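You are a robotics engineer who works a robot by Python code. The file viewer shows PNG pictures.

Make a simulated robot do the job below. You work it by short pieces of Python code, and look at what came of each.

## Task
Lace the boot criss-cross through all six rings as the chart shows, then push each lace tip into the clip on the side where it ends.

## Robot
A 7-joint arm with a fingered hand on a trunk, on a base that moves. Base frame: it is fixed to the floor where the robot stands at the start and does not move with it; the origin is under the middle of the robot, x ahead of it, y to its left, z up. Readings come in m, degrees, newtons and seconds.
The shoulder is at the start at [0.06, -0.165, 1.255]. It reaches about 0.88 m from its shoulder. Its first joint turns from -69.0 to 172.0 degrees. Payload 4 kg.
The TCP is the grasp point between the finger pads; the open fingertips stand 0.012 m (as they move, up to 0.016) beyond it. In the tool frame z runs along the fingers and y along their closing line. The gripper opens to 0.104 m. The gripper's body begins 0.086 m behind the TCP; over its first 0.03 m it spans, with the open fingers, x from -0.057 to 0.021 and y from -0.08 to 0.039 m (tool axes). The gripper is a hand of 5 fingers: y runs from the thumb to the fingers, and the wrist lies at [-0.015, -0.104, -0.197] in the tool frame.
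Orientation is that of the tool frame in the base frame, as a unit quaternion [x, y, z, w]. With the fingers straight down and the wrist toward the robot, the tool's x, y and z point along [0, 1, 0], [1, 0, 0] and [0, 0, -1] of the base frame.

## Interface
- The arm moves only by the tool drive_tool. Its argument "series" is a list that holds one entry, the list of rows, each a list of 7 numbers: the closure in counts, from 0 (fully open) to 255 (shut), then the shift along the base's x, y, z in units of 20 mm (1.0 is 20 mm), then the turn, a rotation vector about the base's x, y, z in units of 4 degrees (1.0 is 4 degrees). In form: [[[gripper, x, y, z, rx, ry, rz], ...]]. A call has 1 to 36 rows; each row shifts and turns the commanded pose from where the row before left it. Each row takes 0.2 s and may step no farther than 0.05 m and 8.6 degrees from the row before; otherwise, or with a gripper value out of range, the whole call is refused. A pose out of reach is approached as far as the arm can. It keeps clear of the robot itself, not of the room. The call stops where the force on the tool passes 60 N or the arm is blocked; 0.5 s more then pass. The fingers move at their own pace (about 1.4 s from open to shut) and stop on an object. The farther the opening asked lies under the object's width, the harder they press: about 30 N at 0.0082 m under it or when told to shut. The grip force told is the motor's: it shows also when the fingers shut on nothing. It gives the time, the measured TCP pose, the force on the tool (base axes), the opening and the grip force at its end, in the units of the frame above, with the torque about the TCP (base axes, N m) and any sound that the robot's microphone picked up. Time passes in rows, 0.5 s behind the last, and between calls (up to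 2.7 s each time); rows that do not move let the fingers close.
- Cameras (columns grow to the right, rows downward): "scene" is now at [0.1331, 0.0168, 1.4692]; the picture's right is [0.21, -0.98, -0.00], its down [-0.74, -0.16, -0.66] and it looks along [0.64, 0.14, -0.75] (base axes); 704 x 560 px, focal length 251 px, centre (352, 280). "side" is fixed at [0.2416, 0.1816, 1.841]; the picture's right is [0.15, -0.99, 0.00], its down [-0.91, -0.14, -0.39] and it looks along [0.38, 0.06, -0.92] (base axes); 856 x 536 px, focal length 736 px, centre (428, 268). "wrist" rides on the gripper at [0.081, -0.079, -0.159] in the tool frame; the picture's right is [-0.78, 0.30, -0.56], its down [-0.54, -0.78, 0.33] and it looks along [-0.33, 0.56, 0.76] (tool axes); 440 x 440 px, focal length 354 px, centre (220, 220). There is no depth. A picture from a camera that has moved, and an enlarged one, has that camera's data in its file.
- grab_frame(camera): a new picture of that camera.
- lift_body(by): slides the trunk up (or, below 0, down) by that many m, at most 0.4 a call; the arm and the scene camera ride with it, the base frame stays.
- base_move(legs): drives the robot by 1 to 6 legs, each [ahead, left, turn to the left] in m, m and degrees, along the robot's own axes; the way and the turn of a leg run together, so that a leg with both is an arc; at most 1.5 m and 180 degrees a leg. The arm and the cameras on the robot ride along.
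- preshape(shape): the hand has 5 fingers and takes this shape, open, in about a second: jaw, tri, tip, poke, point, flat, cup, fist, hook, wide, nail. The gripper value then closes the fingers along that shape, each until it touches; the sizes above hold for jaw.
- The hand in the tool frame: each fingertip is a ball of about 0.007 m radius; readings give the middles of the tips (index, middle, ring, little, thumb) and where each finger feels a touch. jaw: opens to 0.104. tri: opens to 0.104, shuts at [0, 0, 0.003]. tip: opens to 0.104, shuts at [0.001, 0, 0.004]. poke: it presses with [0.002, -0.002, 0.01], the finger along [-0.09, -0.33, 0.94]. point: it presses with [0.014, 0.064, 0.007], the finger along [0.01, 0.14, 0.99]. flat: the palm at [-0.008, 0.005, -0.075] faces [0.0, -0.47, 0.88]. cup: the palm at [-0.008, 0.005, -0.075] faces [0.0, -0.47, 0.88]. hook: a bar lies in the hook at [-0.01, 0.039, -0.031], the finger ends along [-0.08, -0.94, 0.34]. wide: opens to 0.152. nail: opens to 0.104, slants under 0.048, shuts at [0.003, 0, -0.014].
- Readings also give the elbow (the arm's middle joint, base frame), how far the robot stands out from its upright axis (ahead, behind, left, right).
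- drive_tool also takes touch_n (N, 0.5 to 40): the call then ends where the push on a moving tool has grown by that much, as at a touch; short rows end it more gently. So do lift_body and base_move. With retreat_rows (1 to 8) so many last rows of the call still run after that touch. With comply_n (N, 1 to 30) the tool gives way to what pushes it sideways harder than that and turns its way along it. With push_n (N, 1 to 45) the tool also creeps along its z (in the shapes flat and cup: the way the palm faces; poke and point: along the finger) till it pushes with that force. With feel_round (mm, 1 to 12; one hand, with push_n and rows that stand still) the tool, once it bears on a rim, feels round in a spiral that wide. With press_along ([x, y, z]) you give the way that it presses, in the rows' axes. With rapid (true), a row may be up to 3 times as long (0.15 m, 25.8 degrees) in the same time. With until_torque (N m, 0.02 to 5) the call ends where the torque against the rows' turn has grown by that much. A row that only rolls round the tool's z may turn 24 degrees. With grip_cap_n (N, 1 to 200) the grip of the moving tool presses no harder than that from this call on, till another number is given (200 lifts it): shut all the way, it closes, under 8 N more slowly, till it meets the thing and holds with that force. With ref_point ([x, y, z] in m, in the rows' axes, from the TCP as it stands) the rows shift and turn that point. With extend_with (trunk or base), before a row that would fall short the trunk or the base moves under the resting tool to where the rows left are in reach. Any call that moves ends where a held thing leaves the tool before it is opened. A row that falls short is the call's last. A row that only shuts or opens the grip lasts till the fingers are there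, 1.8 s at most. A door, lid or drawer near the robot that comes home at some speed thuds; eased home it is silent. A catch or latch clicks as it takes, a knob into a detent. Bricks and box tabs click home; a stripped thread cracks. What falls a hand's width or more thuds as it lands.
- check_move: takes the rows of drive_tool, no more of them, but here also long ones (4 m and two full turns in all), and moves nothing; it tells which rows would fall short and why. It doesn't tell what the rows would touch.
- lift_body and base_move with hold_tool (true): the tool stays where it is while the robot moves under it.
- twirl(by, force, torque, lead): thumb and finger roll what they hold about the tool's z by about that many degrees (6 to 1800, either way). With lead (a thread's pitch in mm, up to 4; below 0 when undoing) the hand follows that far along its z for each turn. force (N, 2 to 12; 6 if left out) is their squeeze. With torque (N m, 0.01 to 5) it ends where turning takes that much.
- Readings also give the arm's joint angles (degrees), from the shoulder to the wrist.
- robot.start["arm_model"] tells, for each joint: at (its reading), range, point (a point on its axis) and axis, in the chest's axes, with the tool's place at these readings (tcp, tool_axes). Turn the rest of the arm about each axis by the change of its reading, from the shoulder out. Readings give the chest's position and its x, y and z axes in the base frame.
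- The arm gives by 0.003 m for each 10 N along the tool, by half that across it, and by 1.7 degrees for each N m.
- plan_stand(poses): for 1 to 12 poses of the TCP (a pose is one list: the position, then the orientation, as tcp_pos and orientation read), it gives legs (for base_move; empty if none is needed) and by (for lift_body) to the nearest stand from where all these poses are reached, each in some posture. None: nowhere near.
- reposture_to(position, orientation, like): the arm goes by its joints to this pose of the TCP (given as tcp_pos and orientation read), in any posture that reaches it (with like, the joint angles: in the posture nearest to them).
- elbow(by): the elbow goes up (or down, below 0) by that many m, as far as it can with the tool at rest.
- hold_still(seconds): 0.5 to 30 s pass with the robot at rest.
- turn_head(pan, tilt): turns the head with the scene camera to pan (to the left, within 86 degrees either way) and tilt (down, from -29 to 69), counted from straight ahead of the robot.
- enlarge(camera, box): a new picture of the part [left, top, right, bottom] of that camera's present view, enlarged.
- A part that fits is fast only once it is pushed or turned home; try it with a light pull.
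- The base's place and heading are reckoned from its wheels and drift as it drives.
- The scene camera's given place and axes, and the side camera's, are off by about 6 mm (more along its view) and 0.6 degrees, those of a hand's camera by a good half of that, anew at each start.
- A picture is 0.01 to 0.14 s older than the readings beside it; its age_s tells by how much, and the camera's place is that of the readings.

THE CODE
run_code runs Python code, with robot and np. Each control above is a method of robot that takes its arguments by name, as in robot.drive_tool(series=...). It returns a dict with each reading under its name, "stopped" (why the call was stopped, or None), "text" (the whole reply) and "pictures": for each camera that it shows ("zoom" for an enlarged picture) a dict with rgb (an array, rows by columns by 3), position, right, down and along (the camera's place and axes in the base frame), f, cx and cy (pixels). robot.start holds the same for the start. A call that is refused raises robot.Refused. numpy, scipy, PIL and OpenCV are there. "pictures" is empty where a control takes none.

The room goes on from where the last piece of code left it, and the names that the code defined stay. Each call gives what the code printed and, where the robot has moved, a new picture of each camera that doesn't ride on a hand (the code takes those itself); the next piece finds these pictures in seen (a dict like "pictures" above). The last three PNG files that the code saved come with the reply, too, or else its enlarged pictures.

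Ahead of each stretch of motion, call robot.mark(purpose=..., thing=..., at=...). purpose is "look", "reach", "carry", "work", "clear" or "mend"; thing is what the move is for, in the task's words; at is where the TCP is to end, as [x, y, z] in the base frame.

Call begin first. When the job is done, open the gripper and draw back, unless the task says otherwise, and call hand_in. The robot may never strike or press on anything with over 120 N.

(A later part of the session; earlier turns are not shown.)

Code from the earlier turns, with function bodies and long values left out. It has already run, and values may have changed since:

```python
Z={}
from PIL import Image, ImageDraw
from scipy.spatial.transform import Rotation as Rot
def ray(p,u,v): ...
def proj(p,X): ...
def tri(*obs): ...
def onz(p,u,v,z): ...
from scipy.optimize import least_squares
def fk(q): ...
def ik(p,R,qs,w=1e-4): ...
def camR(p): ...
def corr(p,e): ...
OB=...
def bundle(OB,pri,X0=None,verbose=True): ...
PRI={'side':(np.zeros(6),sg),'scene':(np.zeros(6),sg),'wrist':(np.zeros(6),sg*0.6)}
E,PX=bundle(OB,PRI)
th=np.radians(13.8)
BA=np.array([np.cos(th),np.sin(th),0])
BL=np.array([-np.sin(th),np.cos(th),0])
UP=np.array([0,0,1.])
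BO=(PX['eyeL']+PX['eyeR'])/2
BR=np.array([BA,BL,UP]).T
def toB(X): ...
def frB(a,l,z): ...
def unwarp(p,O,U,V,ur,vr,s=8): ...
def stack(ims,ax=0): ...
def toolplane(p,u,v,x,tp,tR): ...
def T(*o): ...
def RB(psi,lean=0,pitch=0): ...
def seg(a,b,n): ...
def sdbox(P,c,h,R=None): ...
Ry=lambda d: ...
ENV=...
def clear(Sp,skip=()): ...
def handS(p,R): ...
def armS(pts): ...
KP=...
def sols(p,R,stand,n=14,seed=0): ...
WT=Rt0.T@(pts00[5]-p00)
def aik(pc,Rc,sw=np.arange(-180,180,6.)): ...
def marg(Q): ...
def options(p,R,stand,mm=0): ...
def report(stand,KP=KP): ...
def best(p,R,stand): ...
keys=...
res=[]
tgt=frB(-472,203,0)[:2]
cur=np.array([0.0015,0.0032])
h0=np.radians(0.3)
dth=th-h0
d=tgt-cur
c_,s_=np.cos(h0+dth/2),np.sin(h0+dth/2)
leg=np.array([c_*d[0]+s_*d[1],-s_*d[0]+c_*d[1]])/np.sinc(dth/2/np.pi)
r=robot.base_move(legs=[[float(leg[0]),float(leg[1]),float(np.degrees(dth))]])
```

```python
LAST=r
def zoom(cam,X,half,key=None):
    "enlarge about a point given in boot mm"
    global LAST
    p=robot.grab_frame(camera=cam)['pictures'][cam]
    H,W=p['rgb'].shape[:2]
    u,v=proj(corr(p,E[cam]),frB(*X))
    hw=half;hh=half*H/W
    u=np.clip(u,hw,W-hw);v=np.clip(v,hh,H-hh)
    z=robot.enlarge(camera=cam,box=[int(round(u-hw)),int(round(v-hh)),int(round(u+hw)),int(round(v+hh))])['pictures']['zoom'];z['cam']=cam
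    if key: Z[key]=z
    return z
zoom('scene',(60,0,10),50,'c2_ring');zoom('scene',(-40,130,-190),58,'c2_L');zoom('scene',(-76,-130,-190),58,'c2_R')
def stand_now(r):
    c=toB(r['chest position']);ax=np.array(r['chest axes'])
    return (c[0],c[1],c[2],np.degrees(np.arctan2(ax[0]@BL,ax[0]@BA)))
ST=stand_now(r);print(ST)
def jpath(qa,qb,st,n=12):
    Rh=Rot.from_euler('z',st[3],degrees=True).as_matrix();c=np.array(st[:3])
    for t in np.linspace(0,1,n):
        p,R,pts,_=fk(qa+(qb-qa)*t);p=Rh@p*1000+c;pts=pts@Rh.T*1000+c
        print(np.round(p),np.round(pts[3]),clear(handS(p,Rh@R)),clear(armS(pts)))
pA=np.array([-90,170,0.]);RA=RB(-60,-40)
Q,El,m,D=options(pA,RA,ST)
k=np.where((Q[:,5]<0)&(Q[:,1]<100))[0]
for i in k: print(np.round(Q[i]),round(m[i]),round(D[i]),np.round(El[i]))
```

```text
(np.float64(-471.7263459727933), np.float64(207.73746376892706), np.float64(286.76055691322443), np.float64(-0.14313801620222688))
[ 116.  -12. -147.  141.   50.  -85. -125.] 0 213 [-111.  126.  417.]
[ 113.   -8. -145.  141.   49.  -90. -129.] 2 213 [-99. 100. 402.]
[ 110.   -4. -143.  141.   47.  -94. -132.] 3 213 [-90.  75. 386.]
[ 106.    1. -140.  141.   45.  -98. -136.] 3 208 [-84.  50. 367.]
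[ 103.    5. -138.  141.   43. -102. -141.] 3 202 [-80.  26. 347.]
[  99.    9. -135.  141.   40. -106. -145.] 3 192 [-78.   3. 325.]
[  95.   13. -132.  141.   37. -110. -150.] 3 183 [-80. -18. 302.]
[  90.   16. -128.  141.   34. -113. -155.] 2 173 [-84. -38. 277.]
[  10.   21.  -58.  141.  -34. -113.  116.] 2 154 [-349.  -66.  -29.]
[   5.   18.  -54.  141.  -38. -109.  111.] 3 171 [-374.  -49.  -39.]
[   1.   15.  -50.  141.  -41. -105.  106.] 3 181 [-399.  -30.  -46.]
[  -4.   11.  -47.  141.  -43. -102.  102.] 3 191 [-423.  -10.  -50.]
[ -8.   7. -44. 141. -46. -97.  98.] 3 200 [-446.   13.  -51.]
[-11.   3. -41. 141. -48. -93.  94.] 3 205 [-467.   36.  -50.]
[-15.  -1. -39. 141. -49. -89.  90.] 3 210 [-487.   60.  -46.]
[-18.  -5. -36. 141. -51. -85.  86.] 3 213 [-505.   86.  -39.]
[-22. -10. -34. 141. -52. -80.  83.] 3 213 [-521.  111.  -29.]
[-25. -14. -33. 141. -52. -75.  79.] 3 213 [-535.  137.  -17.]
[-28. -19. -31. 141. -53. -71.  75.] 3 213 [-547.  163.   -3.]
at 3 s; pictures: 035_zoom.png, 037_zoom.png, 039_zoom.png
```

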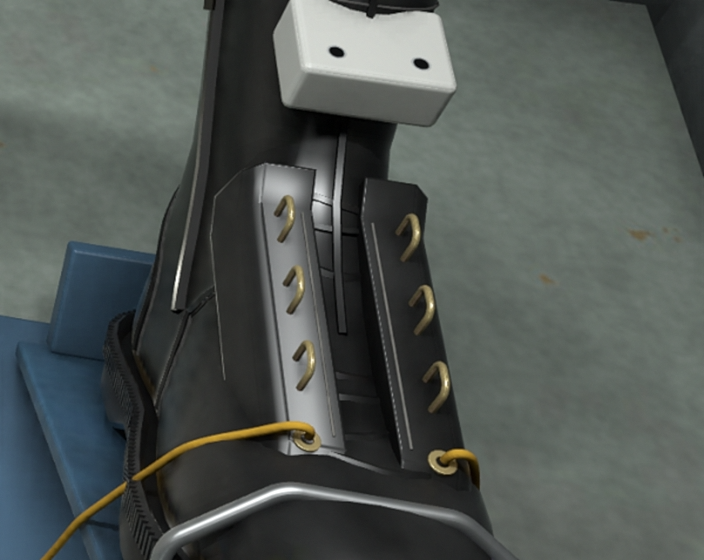

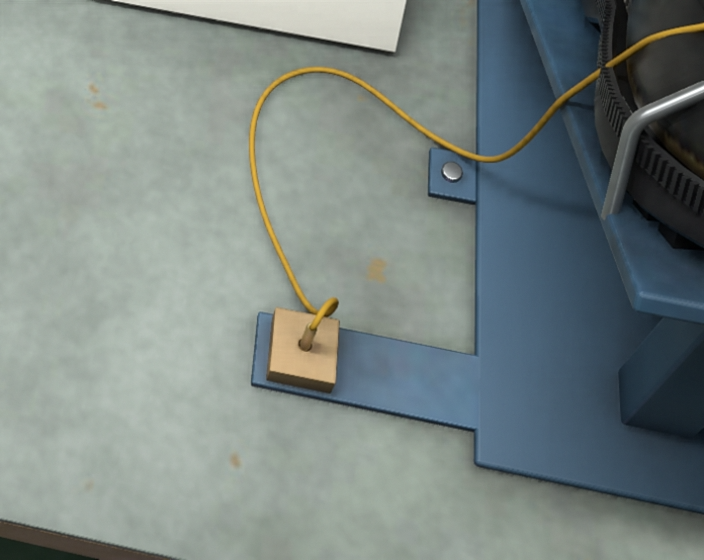

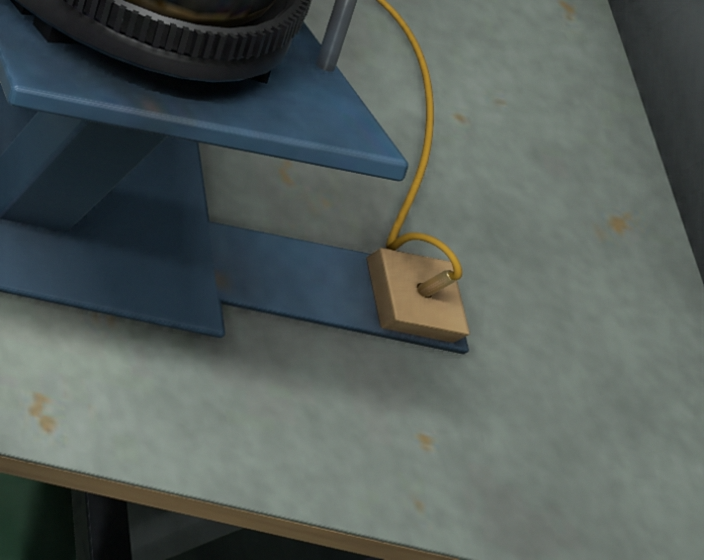

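```python
qn=np.array(r['joint angles'])
for pA,RA in [(np.array([-80,160,-80.]),RB(-45,-50)),(np.array([-76,153,-165.]),RB(-45,-50)),(np.array([-76,153,-165.]),RB(-65,-50))]:
    Q,El,m,D=options(pA,RA,ST)
    k=np.where((Q[:,5]<0)&(Q[:,1]<100)&(El[:,2]<100))[0]
    print(clear(handS(pA,RA)),pA+RA@WT*1000)
    for i in k[::2]: print(np.round(Q[i]),round(m[i]),round(D[i]),np.round(El[i]))
    print(robot.plan_stand(poses=[list(frB(*pA))+list(Rot.from_matrix(BR@RA).as_quat())])['text'])
jpath(qn,np.array([-10,15,-40,125,-50,-80,110.]),ST)
```

```text
(34.9, 'plate') [-267.4909  120.2467   35.2776]
[ 38.  48. -98. 133. -27. -87. 160.] 11 25 [-267. -195.   93.]
[ 22.  48. -81. 133. -30. -82. 150.] 11 25 [-320. -195.   62.]
[  7.  44. -65. 133. -33. -76. 141.] 11 38 [-374. -182.   34.]
[ -5.  39. -51. 133. -34. -70. 131.] 11 62 [-425. -158.   12.]
[-14.  31. -41. 133. -34. -64. 121.] 11 97 [-473. -123.   -5.]
[-21.  23. -32. 133. -33. -57. 110.] 11 135 [-514.  -78.  -16.]
[-27.  13. -25. 133. -30. -51.  98.] 11 135 [-547.  -27.  -19.]
[-31.   3. -19. 133. -25. -46.  85.] 11 135 [-571.   30.  -16.]
[-33.  -7. -13. 133. -19. -42.  70.] 11 135 [-584.   89.   -5.]
[-35. -17.  -8. 133. -10. -39.  53.] 6 135 [-586.  148.   12.]
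legs: []
by: 0.0
(15.4, 'table') [-263.4909  113.2467  -49.7224]
[  37.   44. -105.  118.  -33.  -80.  171.] 1 39 [-266. -181.   78.]
[ 23.  45. -88. 118. -37. -74. 162.] 10 35 [-317. -185.   54.]
[  9.  44. -72. 118. -40. -68. 154.] 18 42 [-369. -178.   32.]
[ -3.  39. -57. 118. -41. -61. 145.] 26 60 [-419. -160.   13.]
[-13.  33. -45. 118. -42. -54. 135.] 26 89 [-466. -131.   -2.]
[-20.  25. -35. 118. -41. -47. 125.] 26 119 [-506.  -93.  -12.]
[-25.  17. -26. 118. -39. -40. 113.] 26 119 [-540.  -47.  -17.]
[-29.   8. -18. 118. -33. -34.  99.] 26 119 [-563.    5.  -17.]
[-32.  -2. -12. 118. -23. -29.  81.] 21 119 [-577.   60.  -12.]
[-33. -12.  -5. 118.  -9. -26.  59.] 11 119 [-580.  116.   -2.]
[-34. -22.   1. 118.   7. -26.  35.] 1 119 [-573.  170.   13.]
legs: []
by: 0.0
(15.4, 'table') [-265.7803  179.7698  -49.7224]
[  53.   26. -124.  114.  -10. -108. -164.] 7 62 [-172.  -93.   90.]
[ 26.  34. -93. 114. -31. -99. 171.] 1 88 [-287. -132.   24.]
[ 14.  33. -79. 114. -38. -93. 162.] 10 92 [-338. -128.    2.]
[  3.  31. -66. 114. -44. -86. 155.] 17 106 [-389. -114.  -14.]
[ -6.  26. -55. 114. -49. -79. 147.] 25 130 [-438.  -90.  -26.]
[-14.  19. -45. 114. -54. -71. 141.] 30 133 [-482.  -57.  -32.]
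[-21.  12. -36. 114. -57. -62. 134.] 30 133 [-519.  -16.  -32.]
[-26.   4. -28. 114. -60. -53. 128.] 27 133 [-549.   31.  -26.]
[-30.  -5. -21. 114. -62. -44. 121.] 18 133 [-569.   81.  -14.]
[-33. -14. -15. 114. -62. -35. 114.] 9 133 [-579.  133.    2.]
legs: []
by: 0.0
[-151.  410.  277.] [-142.   96.  483.] (424.3, 'chart') (257.9, 'wall')
[-201.  468.  251.] [-105.   84.  423.] (435.1, 'toe') (257.9, 'wall')
[-244.  512.  270.] [-82.  73. 355.] (440.9, 'table') (257.9, 'wall')
[-256.  534.  318.] [-75.  61. 284.] (448.9, 'toe') (219.1, 'toe')
[-229.  534.  369.] [-82.  49. 213.] (382.6, 'chart') (147.9, 'toe')
[-167.  512.  398.] [-105.   38.  145.] (341.3, 'chart') (82.0, 'toe')
[-88. 472. 390.] [-142.   26.   83.] (305.5, 'toe') (38.9, 'toe')
[-12. 418. 339.] [-191.   14.   31.] (254.5, 'toe') (41.0, 'plate')
[ 41. 354. 252.] [-250.    2.   -9.] (206.4, 'toe') (73.8, 'plate')
[ 57. 284. 141.] [-316.   -9.  -35.] (166.9, 'toe') (98.1, 'plate')
[ 29. 211.  23.] [-386.  -21.  -47.] (87.5, 'toe') (119.2, 'plate')
[-45. 137. -83.] [-457.  -33.  -43.] (25.2, 'plate') (131.8, 'plate')
at 3 s; pictures: scene, side
```

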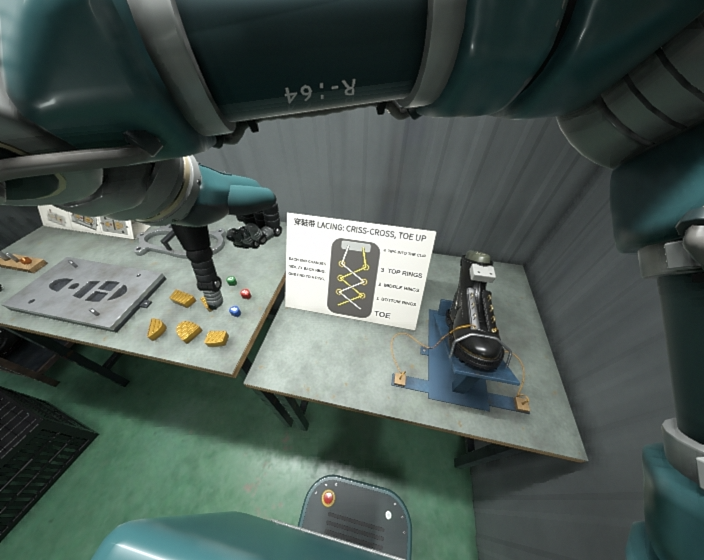

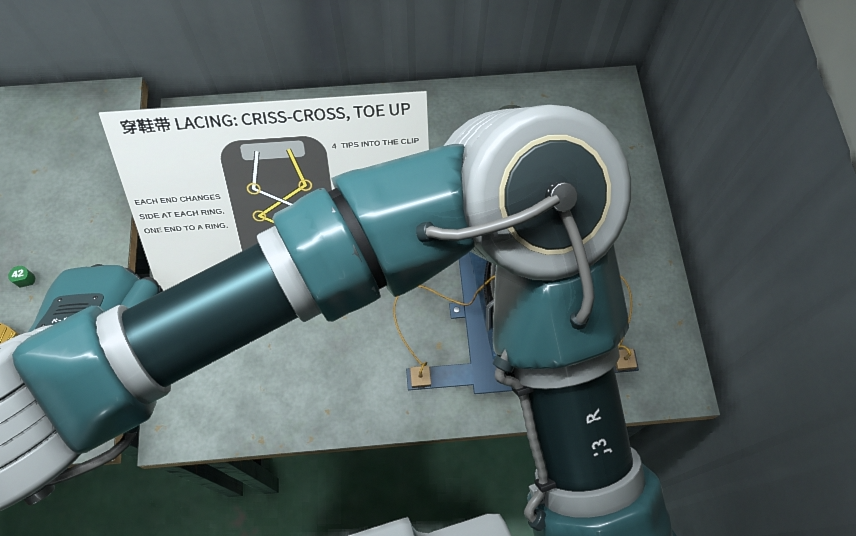

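```python
def quat(Rb): return [float(x) for x in Rot.from_matrix(BR@Rb).as_quat()]
def now(r=None):
    r=r or LAST
    return toB(r['tcp_pos']),BR.T@Rot.from_quat(r['orientation']).as_matrix()
def show(r):
    p,R=now(r)
    print('t',r['time_s'],'stop',r['stopped'],'tcpB',np.round(p,1),'F',r['contact_force'],'w',r['width'],'gf',r['grasp_force'],'q',r['joint angles'],'elbow',np.round(toB(r['elbow'])),'tips',r['fingertips'][0],r['fingertips'][4],'chestz',r['chest position'][2])
    for ln in r['text'].split('\n'):
        if not ln.split(':')[0] in ('time_s','tcp_pos','orientation','contact_force','moment','width','grasp_force','shape','fingertips','joint angles','elbow','trunk travel left (down, up)','robot x, y, heading','stands out','chest position','chest axes','head pan, tilt'): print('   ',ln)
RG1=RB(-55,-50);pA=np.array([-76,153,-170.])-55*RG1[:,2]+[0,0,25]
print(pA,clear(handS(pA,RG1)))
Q,El,m,D=options(pA,RG1,ST)
k=np.where((Q[:,5]<0)&(Q[:,1]<100)&(El[:,2]<100))[0];i=k[np.abs(El[k,1]+85).argmin()];print(Q[i],El[i])
jpath(qn,Q[i],ST,8)
robot.mark(purpose="reach",thing="left lace tip",at=[float(x) for x in frB(-76,153,-168)])
LAST=r=robot.reposture_to(position=[float(x) for x in frB(*pA)],orientation=quat(RG1),like=[float(x) for x in Q[i]]);show(r)
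p=robot.grab_frame(camera='wrist')['pictures']['wrist'];p['cam']='wrist';Z['w1']=p
Image.fromarray(p['rgb']).resize((880,880),Image.LANCZOS).save('w.png')
```

```text
[-110.5129  128.8338 -109.6467] (40.8, 'plate')
[-27.497   24.2948 -33.8441 130.5334 -47.2088 -59.5726 125.9397] [-545.3491  -86.5141    0.1074]
[-151.  410.  277.] [-142.   96.  483.] (424.3, 'chart') (257.9, 'wall')
[-221.  482.  251.] [-86.  70. 371.] (430.5, 'table') (257.9, 'wall')
[-241.  514.  301.] [-77.  43. 245.] (409.1, 'chart') (179.7, 'toe')
[-178.  498.  342.] [-116.   17.  125.] (323.7, 'chart') (64.8, 'toe')
[-78. 440. 308.] [-198.   -9.   29.] (233.3, 'toe') (46.1, 'plate')
[ -7. 354. 194.] [-309.  -36.  -27.] (152.7, 'toe') (91.6, 'plate')
[-11. 248.  37.] [-431.  -61.  -37.] (102.3, 'plate') (117.1, 'plate')
[-110.  129. -109.] [-545.  -87.   -0.] (40.2, 'plate') (133.5, 'wall')
t 9.0 stop None tcpB [-110.6  128.6 -109.3] F [0.4, 0.4, -1.5] w 0.104 gf 0.1 q [-29.7, 20.6, -31.2, 130.4, -47.6, -56.6, 122.7] elbow [-559.  -69.   -2.] tips [0.0012, 0.0578, 0.0017] [0.0001, -0.0596, 0.0017] chestz 1.2549
at 9 s; pictures: scene, side, w.png
```

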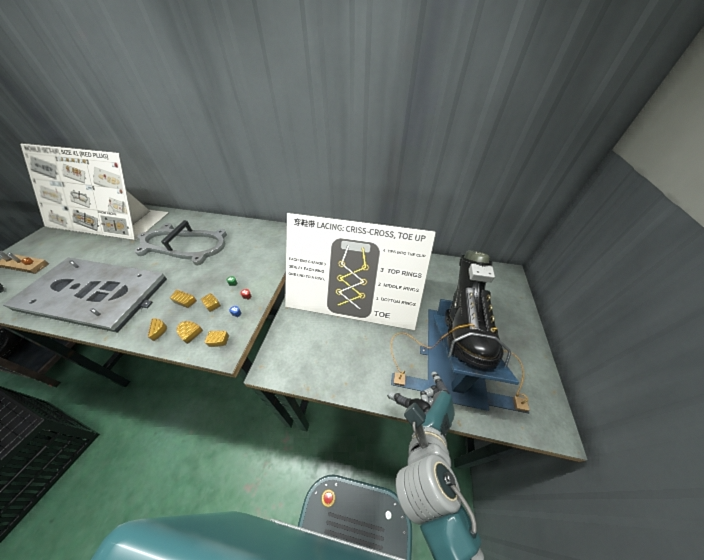

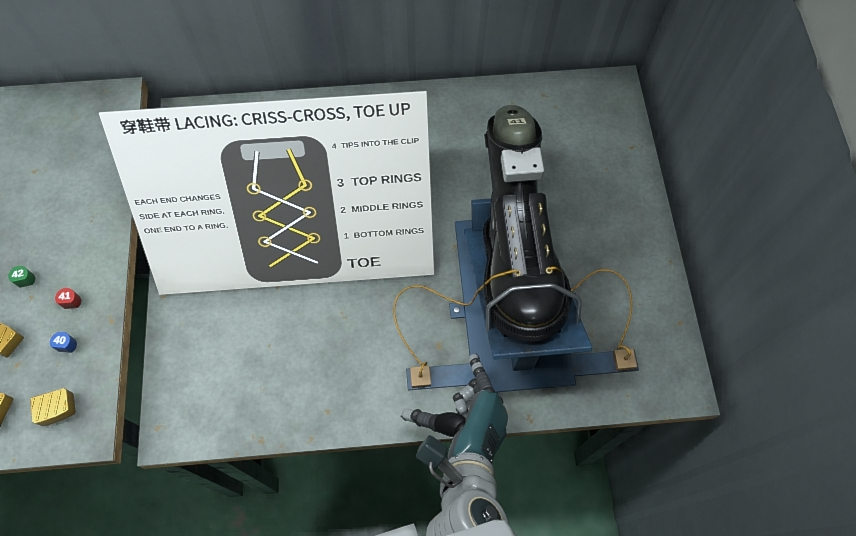

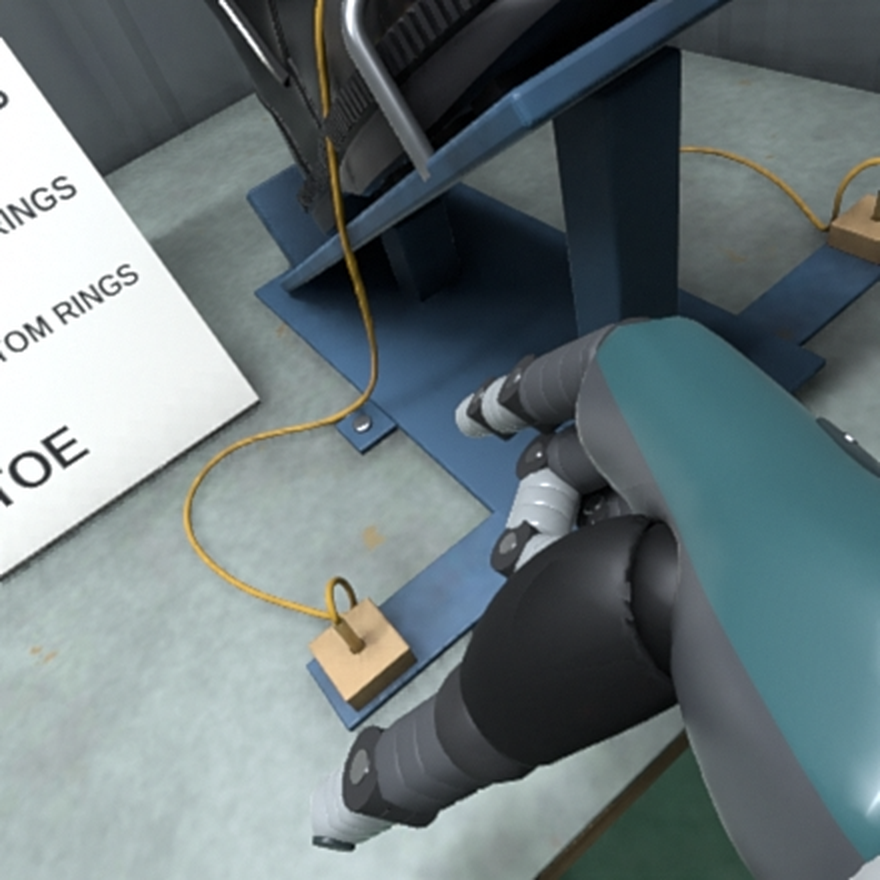

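```python
def save(*ps,scale=None):
    for i,p in enumerate(ps):
        im=p if isinstance(p,Image.Image) else Image.fromarray(p['rgb'])
        if not isinstance(p,Image.Image) and im.size[0]==440: im=im.resize((880,880),Image.LANCZOS)
        im.save('v%d.png'%i)
def zbox(cam,box,key=None):
    z=robot.enlarge(camera=cam,box=box)['pictures']['zoom'];z['cam']=cam;z['tool']=(np.array(LAST['tcp_pos']),Rot.from_quat(LAST['orientation']).as_matrix())
    if key: Z[key]=z
    return z
save(zbox('wrist',[140,275,220,355],'w1_blk'),zbox('wrist',[110,180,270,340],'w1_mid'),zbox('side',[385,345,527,434],'s1_hand'))
```

```text
at 9 s; pictures: v0.png, v1.png, v2.png
```

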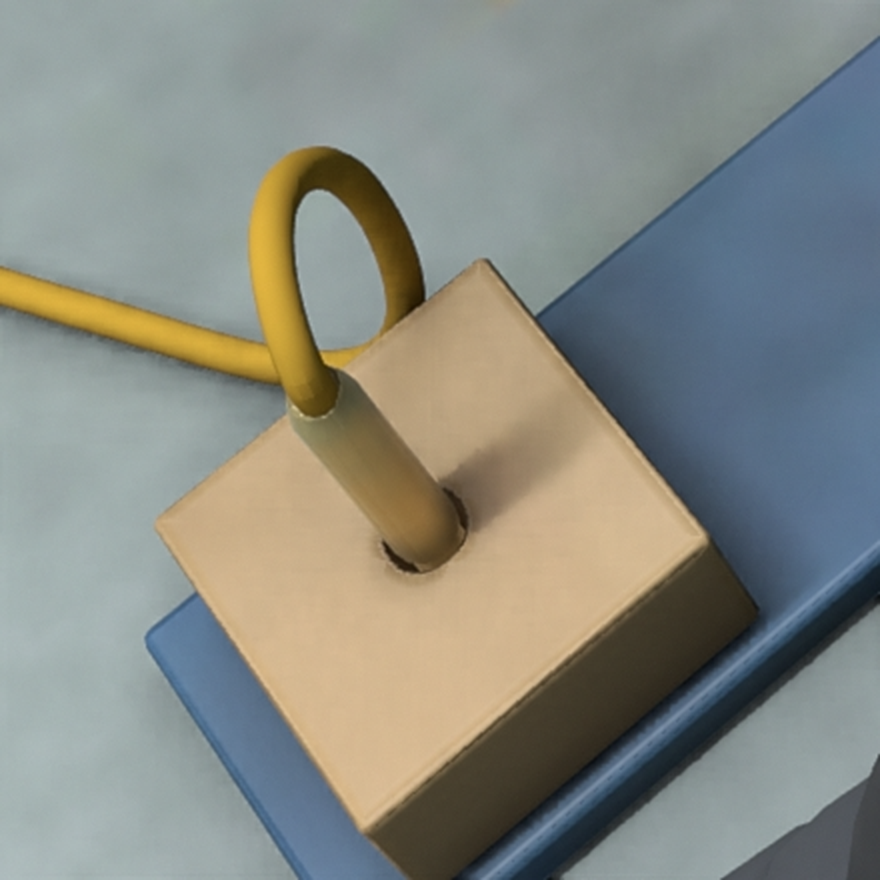

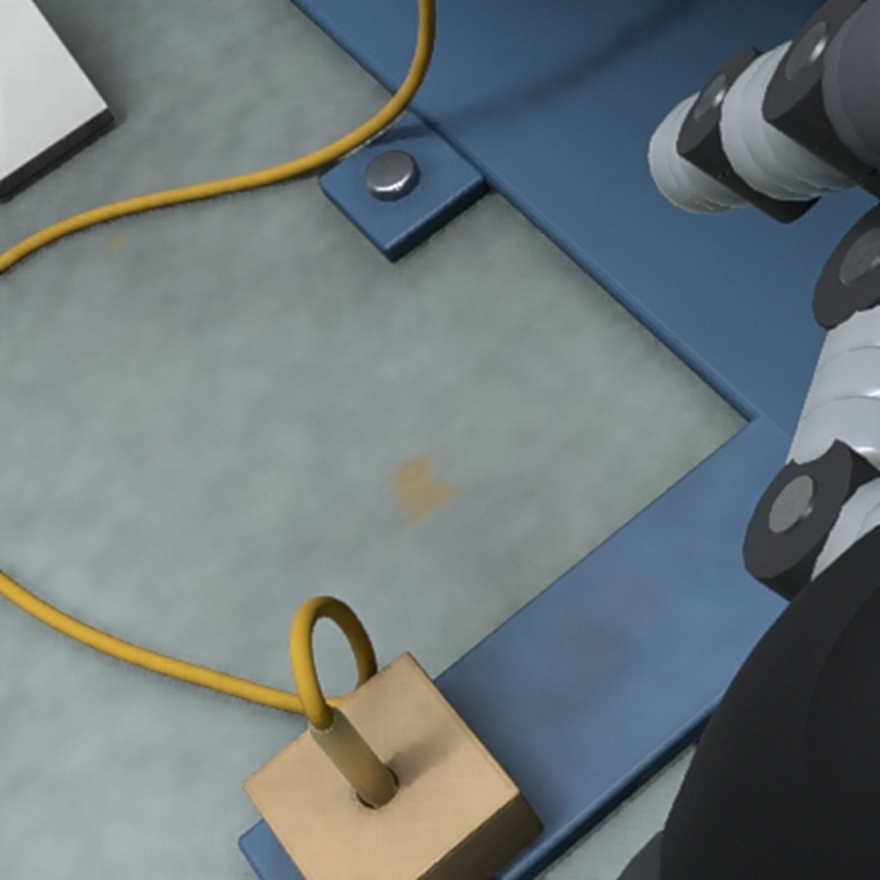

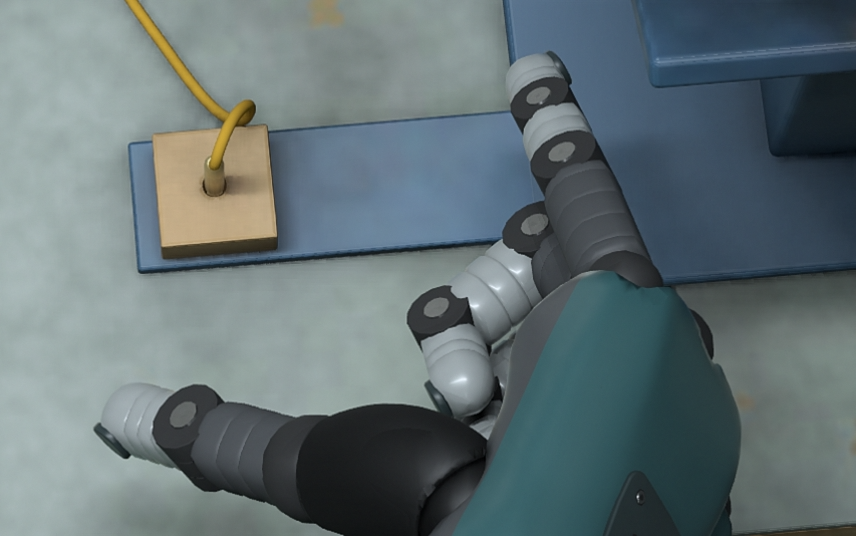

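```python
EP0=set(k for k in Z if not k[1].isdigit())   # pictures from before the base move
def drift(p,D):
    Rd=Rot.from_rotvec(D[3:]).as_matrix();c=np.array([0.6,0.1,0.9]);q=dict(p)
    q['position']=c+Rd@(np.array(p['position'])-c)+D[:3]
    for k in ('right','down','along'): q[k]=Rd@p[k]
    return q
def cal(p,E_=None,old=False):
    E_=E_ or E
    q=corr(p,E_[p['cam']])
    return drift(q,E_['D']) if (old or p['cam']=='side') else q
def add(key,d,div=1):
    for n,(u,v) in d.items(): OB.setdefault(n,[]).append((key,u/div,v/div))
add('w1_blk',dict(holeL=(425,529),topL=(316,397),bLbl=(157,525),bLbr=(484,259),bLfr=(708,537),bLfl=(368,830),plL=(146,640)),2)
add('w1_mid',dict(bolt=(391,172),stain=(420,488),chartBR=(108,108),plInB=(752,420),iDIP=(710,100),mDIP=(792,503),iPIP=(808,47)),2)
add('s1_hand',dict(bLbl=(153,133),bLbr=(267,125),bLfr=(277,236),bLfl=(162,246),iDIP=(539,96),iPIP=(562,152),mPIP=(533,225),mDIP=(436,307),tIP=(183,414)))
add('s_tipL',dict(plInB=(668,318)))
add('w1',dict(tIP=(360,767),mPIP=(536,455)),2)
add('c2_ring',dict(clipL=(336.5,51.5),clipR=(421,64),eyeL=(306,440),eyeR=(442,461),fLt=(315,170),fRt=(365,178),fLto=(264,164),fRto=(416,184)))
add('c2_L',dict(holeL=(305,345),topL=(313,327),bLbl=(274,309),bLbr=(339,320),bLfr=(335,383),bLfl=(268,373),bolt=(452,171),stain=(378,269),chartBR=(396,49),plL=(258,312),plIn=(475,429),plInB=(477,354)))
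add('c2_R',dict(holeR=(425,290),topR=(452,275),bRfl=(388,329),bRfr=(469,335)))
Z['w1_blk']['sig']=2.0
PRI['D']=(np.zeros(6),np.r_[.008,.008,.002,np.radians([.1,.1,.6])])
def bundle(OB,pri,verbose=True,extra=None):
    names=list(OB);cams=list(pri)
    X0=np.array([tri(*[(Z[k],u,v) for k,u,v in OB[n]])[0] for n in names])
    def un(x): return {c:x[6*i:6*i+6] for i,c in enumerate(cams)},x[6*len(cams):].reshape(-1,3)
    keys=sorted({k for n in names for k,_,_ in OB[n]})
    idx={k:[(i,u,v) for i,n in enumerate(names) for kk,u,v in OB[n] if kk==k] for k in keys}
    def f(x):
        E_,X=un(x);out=[]
        for k in keys:
            a=np.array(idx[k]);out.append(((proj(cal(Z[k],E_,k in EP0),X[a[:,0].astype(int)])-a[:,1:])/Z[k].get('sig',1.0)).ravel())
        for c in cams: out.append((E_[c]-pri[c][0])/pri[c][1])
        if extra: out.append(extra(E_,dict(zip(names,X))))
        return np.concatenate(out)
    s=least_squares(f,np.r_[np.concatenate([pri[c][0] for c in cams]),X0.ravel()],loss='soft_l1',x_scale=1e-3)
    E_,X=un(s.x)
    for c in cams: print(c,E_[c][:3]*1000,np.degrees(E_[c][3:]))
    if verbose:
        for n,Xn in zip(names,X): print(n,np.round(toB(Xn),1),[np.round(proj(cal(Z[k],E_,k in EP0),Xn)-[u,v],1).tolist() for k,u,v in OB[n]])
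    return E_,dict(zip(names,X))
E,PX=bundle(OB,PRI)
tp,tR=Z['w1_blk']['tool']
for n in ('iDIP','iPIP','mPIP','mDIP','tIP'): print(n,tR.T@(PX[n]-tp)*1000)
```

```text
side [1.0174 5.1256 2.6786] [ 0.1016  0.0835 -0.0615]
scene [-4.4582  0.8811  7.9352] [0.1391 0.0087 0.1189]
wrist [ 1.7941 -2.6406 -1.4535] [-0.0715  0.0752 -0.0839]
D [ 1.8973  1.8557 -0.4079] [-0.003  -0.0522  0.2349]
clipL [121.9  19.   57.1] [[0.0, -0.2], [-0.1, -0.2], [0.3, 0.3], [-0.4, 0.2]]
clipR [121.9  -8.   57.1] [[0.1, -0.0], [-0.2, 0.1], [0.1, 0.3], [-0.2, -0.3]]
eyeL [-3.2 25.3  9.9] [[-0.4, 0.1], [0.3, 1.2], [0.8, -0.3], [-0.2, -0.2]]
eyeR [ -3.1 -14.6  10.4] [[0.3, -0.3], [-0.4, -0.4], [-0.2, 0.9]]
fLt [103.1  14.   18. ] [[-0.3, -0.1], [0.3, -0.7], [-0.3, 0.7], [0.1, -0.1]]
fRt [104.5  -3.2  16.8] [[0.3, 0.4], [-0.1, 0.8], [-0.3, -0.5], [0.4, -0.9]]
fLto [103.3  30.5  17.6] [[-0.6, 0.1], [0.3, 0.6], [-0.2, 0.2], [1.1, -1.3]]
fRto [103.7 -19.4  17.7] [[0.1, 0.1], [-0.1, 0.2], [-0.1, -1.0], [0.3, 0.4]]
holeL [ -77.9  155.5 -171.6] [[0.0, -0.7], [-0.1, -0.5], [0.1, 1.3], [0.2, 0.7], [-0.3, 0.1]]
topL [ -77.6  155.3 -152. ] [[0.2, -0.0], [-0.7, -0.7], [-0.3, -0.3], [2.9, -0.8], [-1.0, 0.5]]
bLbl [ -63.7  169.3 -172.8] [[-0.3, 0.3], [1.3, 0.7], [-0.0, -1.6], [-0.7, -0.3], [-0.2, 1.3], [1.3, -1.6]]
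bLbr [ -63.7  141.6 -172.5] [[0.1, -0.4], [-2.9, 0.0], [-0.9, 1.2], [0.4, -0.8], [0.5, -0.5], [0.1, 0.1]]
stain [ -30.1  123.7 -189.8] [[0.4, -0.2], [-0.1, -0.4], [-0.3, -0.1], [0.1, -0.2], [-0.7, 1.3]]
plL [ -62.   175.4 -185.9] [[-0.4, 0.5], [1.8, 0.3], [0.5, -0.7], [-1.4, 0.7], [0.3, 0.1]]
plIn [ -92.7   80.1 -186.8] [[-0.1, -0.6], [-0.4, 0.6], [0.6, 0.4], [-0.0, 0.0]]
bolt [  22.6   92.6 -182.8] [[1.1, 0.4], [-0.0, -0.6], [0.9, -0.5], [-0.5, 1.1], [0.1, -0.0]]
holeR [ -76.8 -144.7 -172.8] [[0.9, 0.1], [-0.3, -0.5], [-1.1, 0.3]]
topR [ -77.2 -144.6 -151.6] [[-0.2, 0.1], [0.7, -0.8], [-0.7, 0.7]]
bRfl [ -90.5 -130.4 -173.7] [[-1.4, 0.1], [0.4, 0.9], [4.6, -10.0]]
bRfr [ -90.8 -158.4 -172.9] [[0.2, 0.0], [-0.2, 0.0], [-0.1, -0.0]]
tabFR [-165.3 -268.4 -190.8] [[-0.2, 0.0], [0.1, -0.0]]
tabBR [ 452.1 -270.1 -190.8] [[0.1, -0.1], [-0.3, -0.2], [0.2, 0.6]]
chartTR [234.1 120.3  75.5] [[-0.4, 0.3], [0.2, -0.1], [0.0, -0.1]]
chartBR [  85.1  121.1 -186.2] [[0.3, -0.4], [0.3, -1.3], [-0.1, -0.2], [0.1, -0.2], [-0.5, 0.5]]
bLfr [ -91.2  141.7 -172.1] [[-0.2, -0.1], [0.2, -0.0], [-0.3, 0.2]]
bLfl [ -91.   169.2 -173.7] [[0.1, 1.4], [0.0, 0.1], [1.3, -2.7]]
plInB [ -61.6   79.8 -185.8] [[1.7, -0.5], [-1.4, -0.9], [-0.1, 1.7]]
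iDIP [-83.2  82.7 -95.7] [[0.6, -0.1], [-0.5, -0.2]]
mDIP [-129.6  110.5  -92.6] [[-0.4, 0.1], [0.4, 0.2]]
iPIP [-101.5   80.6  -76.8] [[-0.4, 0.0], [0.4, 0.2]]
mPIP [-112.7   87.2  -94.5] [[0.3, 0.2], [-1.5, 0.1]]
tIP [-148.4  167.6  -91.8] [[-0.3, 0.2], [0.2, -0.5]]
iDIP [  8.0158  53.2416 -11.8266]
iPIP [ 12.1431  44.4391 -36.3375]
mPIP [ -4.9375  32.6266 -29.1567]
mDIP [ -3.7951   3.8966 -30.6776]
tIP [  7.8546 -53.6927 -17.7492]
at 9 s; pictures: none, as the robot has not moved
```

```python
OB['bRfl']=OB['bRfl'][:2]
def reframe():
    global BO,BA,BL,BR,th
    BO=(PX['eyeL']+PX['eyeR'])/2
    v=(PX['holeL']-PX['holeR'])[:2];u=((PX['clipL']+PX['clipR'])/2-(PX['holeL']+PX['holeR'])/2)[:2]
    t1=np.arctan2(-v[0],v[1]);t2=np.arctan2(u[1],u[0]);th=(t1+t2)/2
    BA=np.array([np.cos(th),np.sin(th),0]);BL=np.array([-np.sin(th),np.cos(th),0]);BR=np.array([BA,BL,UP]).T
    print('frame',BO,np.degrees([t1,t2]))
reframe();ST=stand_now(LAST)
for n in ('holeL','topL','holeR','topR','clipL','clipR','stain','tabFR','chartBR','chartTR','plL'): print(n,np.round(toB(PX[n]),1))
for k,v in ENV.items(): ENV[k]=(np.array(v[0])*0.982,np.array(v[1])*0.982,v[2])
from scipy.spatial.transform import Slerp
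from scipy.interpolate import PchipInterpolator
def cnt(w): return float(np.clip(255*(1-w/104.),0,255))
GRIP=0.
def plan(wps,v=30.,w=6.,start=None,ease=True):
    "wps: list of (pos mm boot, R boot). Returns poses per row"
    p0,R0_=start or now()
    P=np.array([p0]+[np.array(x[0],float) for x in wps]);Rs=Rot.from_matrix([R0_]+[x[1] for x in wps])
    dl=np.linalg.norm(np.diff(P,axis=0),axis=1);da=np.degrees((Rs[1:]*Rs[:-1].inv()).magnitude())
    cost=np.maximum(np.maximum(dl/v,da/w),1e-3);s=np.r_[0,np.cumsum(cost)]
    pf=PchipInterpolator(s,P) if len(P)>2 else (lambda t:P[0]+(P[1]-P[0])*(t/s[-1])[:,None]);sl=Slerp(s,Rs)
    n=max(1,int(np.ceil(s[-1]+(1.5 if ease and s[-1]>1 else 0))))
    while True:
        wt=np.ones(n)
        if ease and n>=3: wt[0]=wt[-1]=.45
        if ease and n>=6: wt[1]=wt[-2]=.8
        t=np.clip(np.cumsum(wt)/wt.sum()*s[-1],0,s[-1]);Pp=pf(t);Rp=sl(t)
        dP=np.diff(np.vstack([P[0],Pp]),axis=0);dR=(Rp*Rot.concatenate([Rs[:1],Rp[:-1]] if n>1 else [Rs[:1]]).inv()).as_rotvec(degrees=True)
        if np.linalg.norm(dP,axis=1).max()<49 and np.linalg.norm(dR,axis=1).max()<8.5: break
        n+=1
    return Pp,Rp.as_matrix(),dP,dR
def rows(pl,g):
    Pp,Rp,dP,dR=pl;n=len(Pp);gs=np.broadcast_to(g,n) if np.ndim(g)==0 else np.interp(np.arange(n),np.linspace(0,n-1,len(g)),g)
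    return [[float(gs[i])]+[float(x) for x in BR@dP[i]/20]+[float(x) for x in BR@dR[i]/4] for i in range(n)]
def pclear(pl,skip=()):
    c=[clear(handS(p,R),skip) for p,R in zip(pl[0],pl[1])];i=int(np.argmin([x[0] for x in c]));return c[i],i,len(c)
def go(wps,g=None,v=30.,w=6.,tail=0,dry=False,ease=True,**kw):
    global LAST,GRIP
    pl=plan(wps,v,w,ease=ease);g=GRIP if g is None else g
    rw=rows(pl,g);rw+=[[rw[-1][0],0,0,0,0,0,0]]*tail
    print('rows',len(rw),'hand clearance',pclear(pl))
    if dry:
        print(robot.check_move(series=[rw[:36]])['text'].split('fingertips')[0]);return pl
    for i in range(0,len(rw),36):
        LAST=robot.drive_tool(series=[rw[i:i+36]],**kw)
        if LAST['stopped']: break
    GRIP=rw[-1][0];show(LAST)
    p,R=now();print('err',np.round(p-pl[0][-1],2),np.round(Rot.from_matrix(R@pl[1][-1].T).as_rotvec(degrees=True),2))
    return LAST
def grip(g,**kw):
    global LAST,GRIP
    LAST=robot.drive_tool(series=[[[float(g),0,0,0,0,0,0]]],**kw);GRIP=g;show(LAST);return LAST
RG1=RB(-60,-50)
gp=toB(PX['topL'])+[0,0,-5]
pre=gp-(4+22)*RG1[:,2]
r=go([(pre,RG1)],g=cnt(20),v=12,tail=2)
save(zbox('wrist',[150,240,250,340],'w2'),zbox('side',[365,335,507,424],'s2'),zbox('scene',[365,350,445,414],'c3'))
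```

```text
frame [0.6122 0.1028 0.9794] [14.0109 13.8327]
holeL [ -74.5  150.3 -181.7]
topL [ -74.2  150.1 -162.1]
holeR [ -74.  -149.9 -183. ]
topR [ -74.3 -149.8 -161.8]
clipL [125.1  13.4  47. ]
clipR [125.1 -13.6  47. ]
stain [ -26.6  118.5 -200. ]
tabFR [-162.7 -273.4 -200.9]
chartBR [  88.5  115.6 -196.3]
chartTR [237.5 114.5  65.4]
plL [ -58.5  170.2 -196. ]
rows 7 hand clearance ((26.3, 'table'), 4, 5)
t 10.9 stop None tcpB [ -91.2  140.4 -151. ] F [-0.6, 0.0, 0.6] w 0.0214 gf 0.0 q [-26.6, 13.7, -32.6, 122.1, -53.8, -57.3, 126.5] elbow [-547.  -31.  -28.] tips [0.0011, 0.0148, 0.0027] [-0.0001, -0.0173, 0.0022] chestz 1.2548
    mean force: [0.48, -0.04, -0.07]
    joints allow a turn about the tool's z of: [40.0, -340.0]
err [ 0.17  0.24 -0.56] [ 0.   -0.03  0.26]
at 11 s; pictures: scene, side, v0.png, v1.png, v2.png
```

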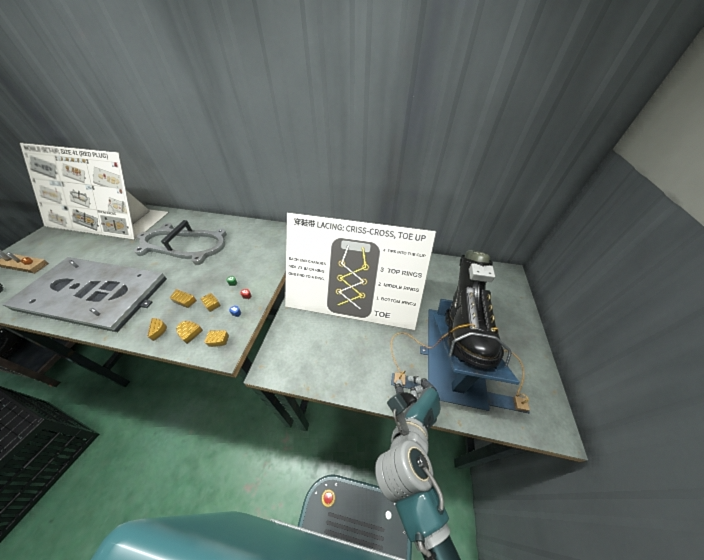

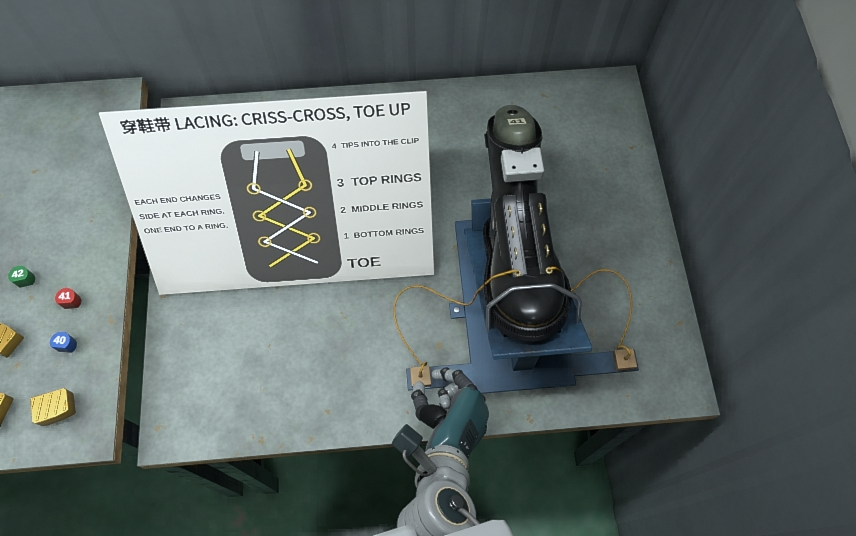

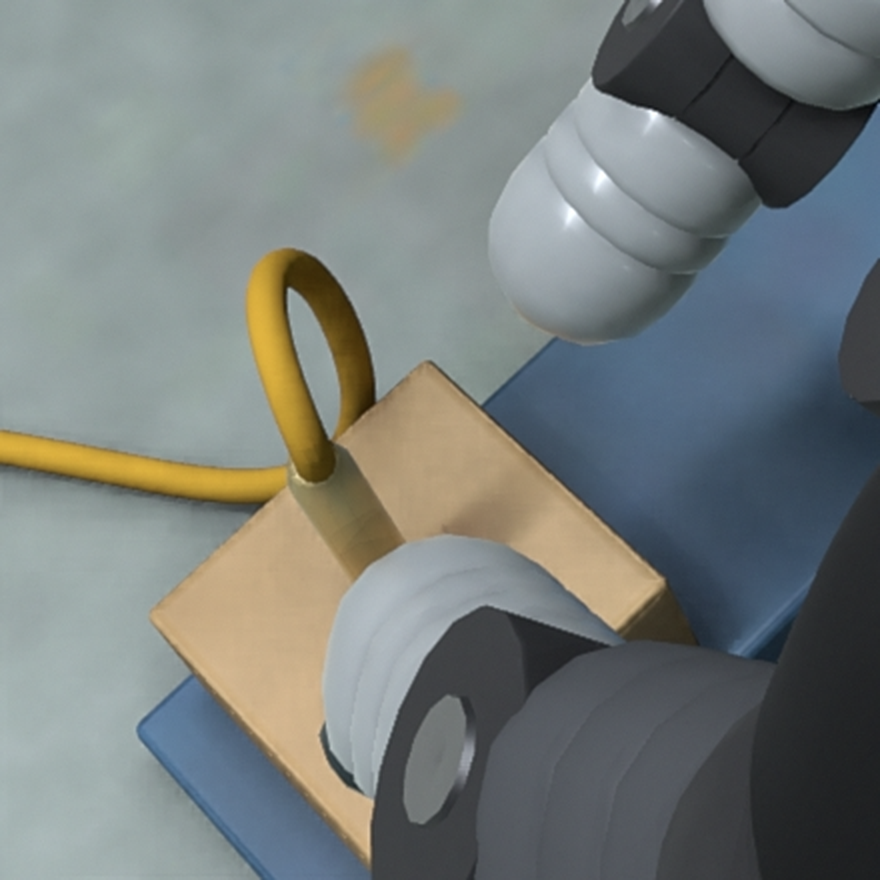

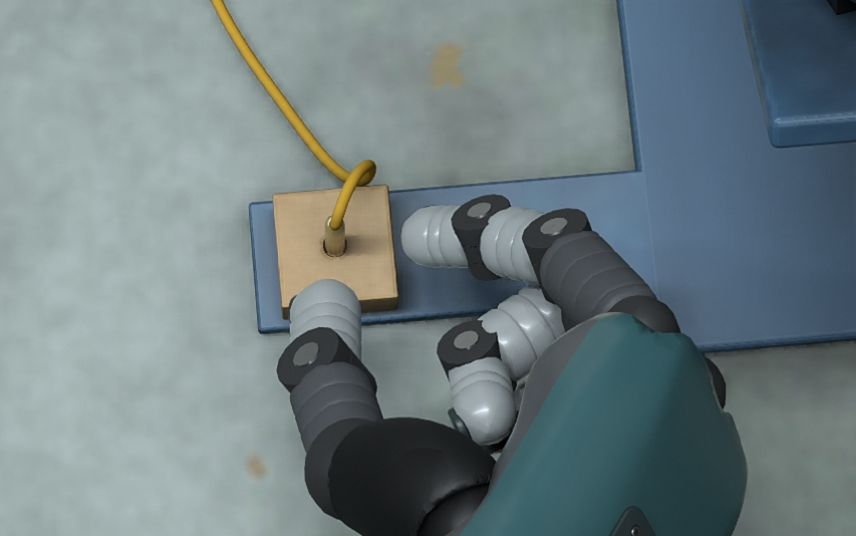

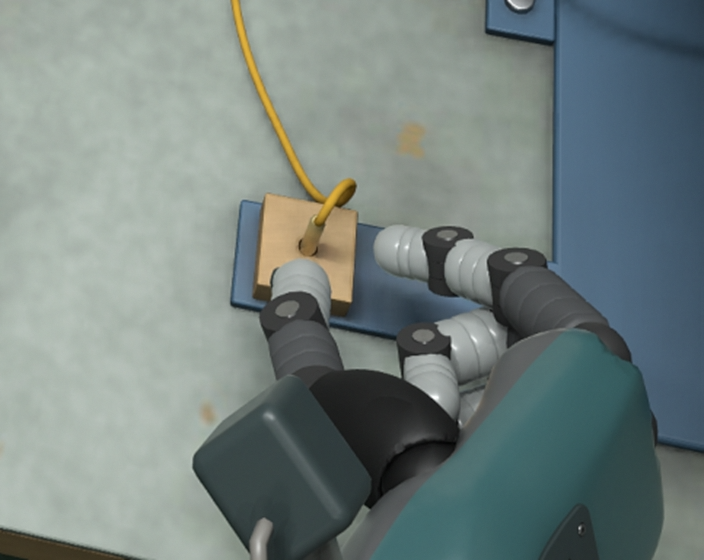

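```python
add('w2',dict(topL=(320,466),bLbl=(151,615),bLbr=(428,360),bLfr=(666,581),plL=(137,731),stain=(398,103),iT2=(585,247),tIP2=(438,758)),2)
add('s2',dict(iT2=(432,236),tT2=(326,312),tIP2=(305,355),iDIP2=(480,210),iPIP2=(555,226),mDIP2=(468,340)))
add('c3',dict(iT2=(399,251),tT2=(301,287),tIP2=(288,309),iDIP2=(448,235),iPIP2=(517,258),mDIP2=(423,336),topL=(317,222),holeL=(308,246),stain=(412,140),bLbl=(265,194),bLbr=(358,210),plL=(240,201)))
Z['w2']['sig']=2.0
TIE={'iT2':('w2',[1.1,14.8,2.7],.7),'tT2':('w2',[-.1,-17.3,2.2],1.2)}
def ties(E_,X):
    o=[]
    for n,(k,t,s) in TIE.items():
        tp,tR=Z[k]['tool'];o+=list((tR.T@(X[n]-tp)*1000-t)/s)
    return np.array(o)
E,PX=bundle(OB,PRI,verbose=False,extra=ties);reframe();ST=stand_now(LAST)
tp,tR=Z['w2']['tool']
for n in ('iT2','tT2','iDIP2','iPIP2','mDIP2','tIP2','topL'): print(n,tR.T@(PX[n]-tp)*1000,[np.round(proj(cal(Z[k],E,k in EP0),PX[n])-[u,v],1).tolist() for k,u,v in OB[n]])
for n in ('holeL','topL','holeR','topR','clipL','clipR','stain','eyeL'): print(n,np.round(toB(PX[n]),1))
print('ball r',97/2/Z['w2']['f']*np.linalg.norm(PX['iT2']-Z['w2']['position']),'aglet d',64/2/Z['w2']['f']*np.linalg.norm(PX['topL']-Z['w2']['position']),'lace',38/2/Z['w2']['f']*np.linalg.norm(PX['topL']-Z['w2']['position']))
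```

```text
side [-1.4867  5.2429  0.1572] [ 0.0987  0.1374 -0.1721]
scene [-6.8531 -0.3447  5.7162] [ 0.1148  0.0729 -0.0085]
wrist [ 0.7773 -3.631  -4.7133] [-0.1021  0.166  -0.1873]
D [2.0343 1.3506 0.1385] [-0.0242 -0.0717  0.3141]
frame [0.6112 0.1039 0.9822] [14.1292 14.1343]
iT2 [ 0.2777 14.6845  2.4519] [[5.6, -1.4], [-0.2, -0.1], [-2.1, -0.6]]
tT2 [ -0.1517 -15.8729   2.0133] [[-0.2, 0.1], [0.0, 0.0]]
iDIP2 [  9.9539  24.6079 -12.2358] [[0.7, 0.4], [-0.6, -0.7]]
iPIP2 [ 12.8527  33.2145 -35.866 ] [[0.5, 0.4], [-0.5, -0.6]]
mDIP2 [ -2.5213   4.0975 -32.3731] [[-0.2, -0.2], [0.2, 0.2]]
tIP2 [ 10.0938 -28.1821 -19.5451] [[0.0, -0.4], [0.5, 0.2], [-1.0, -0.2]]
topL [ 5.4856 -0.9558 20.2527] [[0.2, -0.0], [-0.8, -0.3], [-0.3, -0.2], [4.2, 0.6], [-0.5, 1.4], [-0.8, -0.6], [0.7, -0.7]]
holeL [ -74.2  150.  -182.2]
topL [ -74.   149.8 -162.6]
holeR [ -74.2 -150.3 -182.7]
topR [ -74.5 -150.2 -161.6]
clipL [125.   13.4  47.1]
clipR [125.  -13.7  47.1]
stain [ -26.5  118.  -200.4]
eyeL [ 0.  20.  -0.3]
ball r 0.006306713568024809 aglet d 0.0042894514703846805 lace 0.002546861810540904
at 11 s; pictures: none, as the robot has not moved
```

```python
CP=np.array([0.5,-0.7,3.0])  # pinch centre in tool mm
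gp=toB(PX['topL'])+[0,0,-4.5]
r=go([(gp-RG1@CP,RG1)],g=cnt(14),v=8,tail=1)
save(zbox('wrist',[170,260,250,340],'w3'),zbox('side',[365,335,507,424],'s3'),zbox('scene',[375,355,435,403],'c4'))
```

```text
rows 6 hand clearance ((11.1, 'table'), 4, 5)
t 12.2 stop None tcpB [ -75.9  146.8 -164.4] F [-0.4, 0.3, 0.3] w 0.014 gf 0.1 q [-24.3, 11.8, -32.7, 118.5, -54.1, -56.4, 126.8] elbow [-533.  -23.  -40.] tips [0.0009, 0.0137, 0.0043] [-0.0007, -0.0153, 0.0031] chestz 1.2548
    joints allow a turn about the tool's z of: [30.0, -220.0]
err [ 0.04 -1.07  1.16] [ 0.   -0.03  0.05]
at 12 s; pictures: scene, side, v0.png, v1.png, v2.png
```

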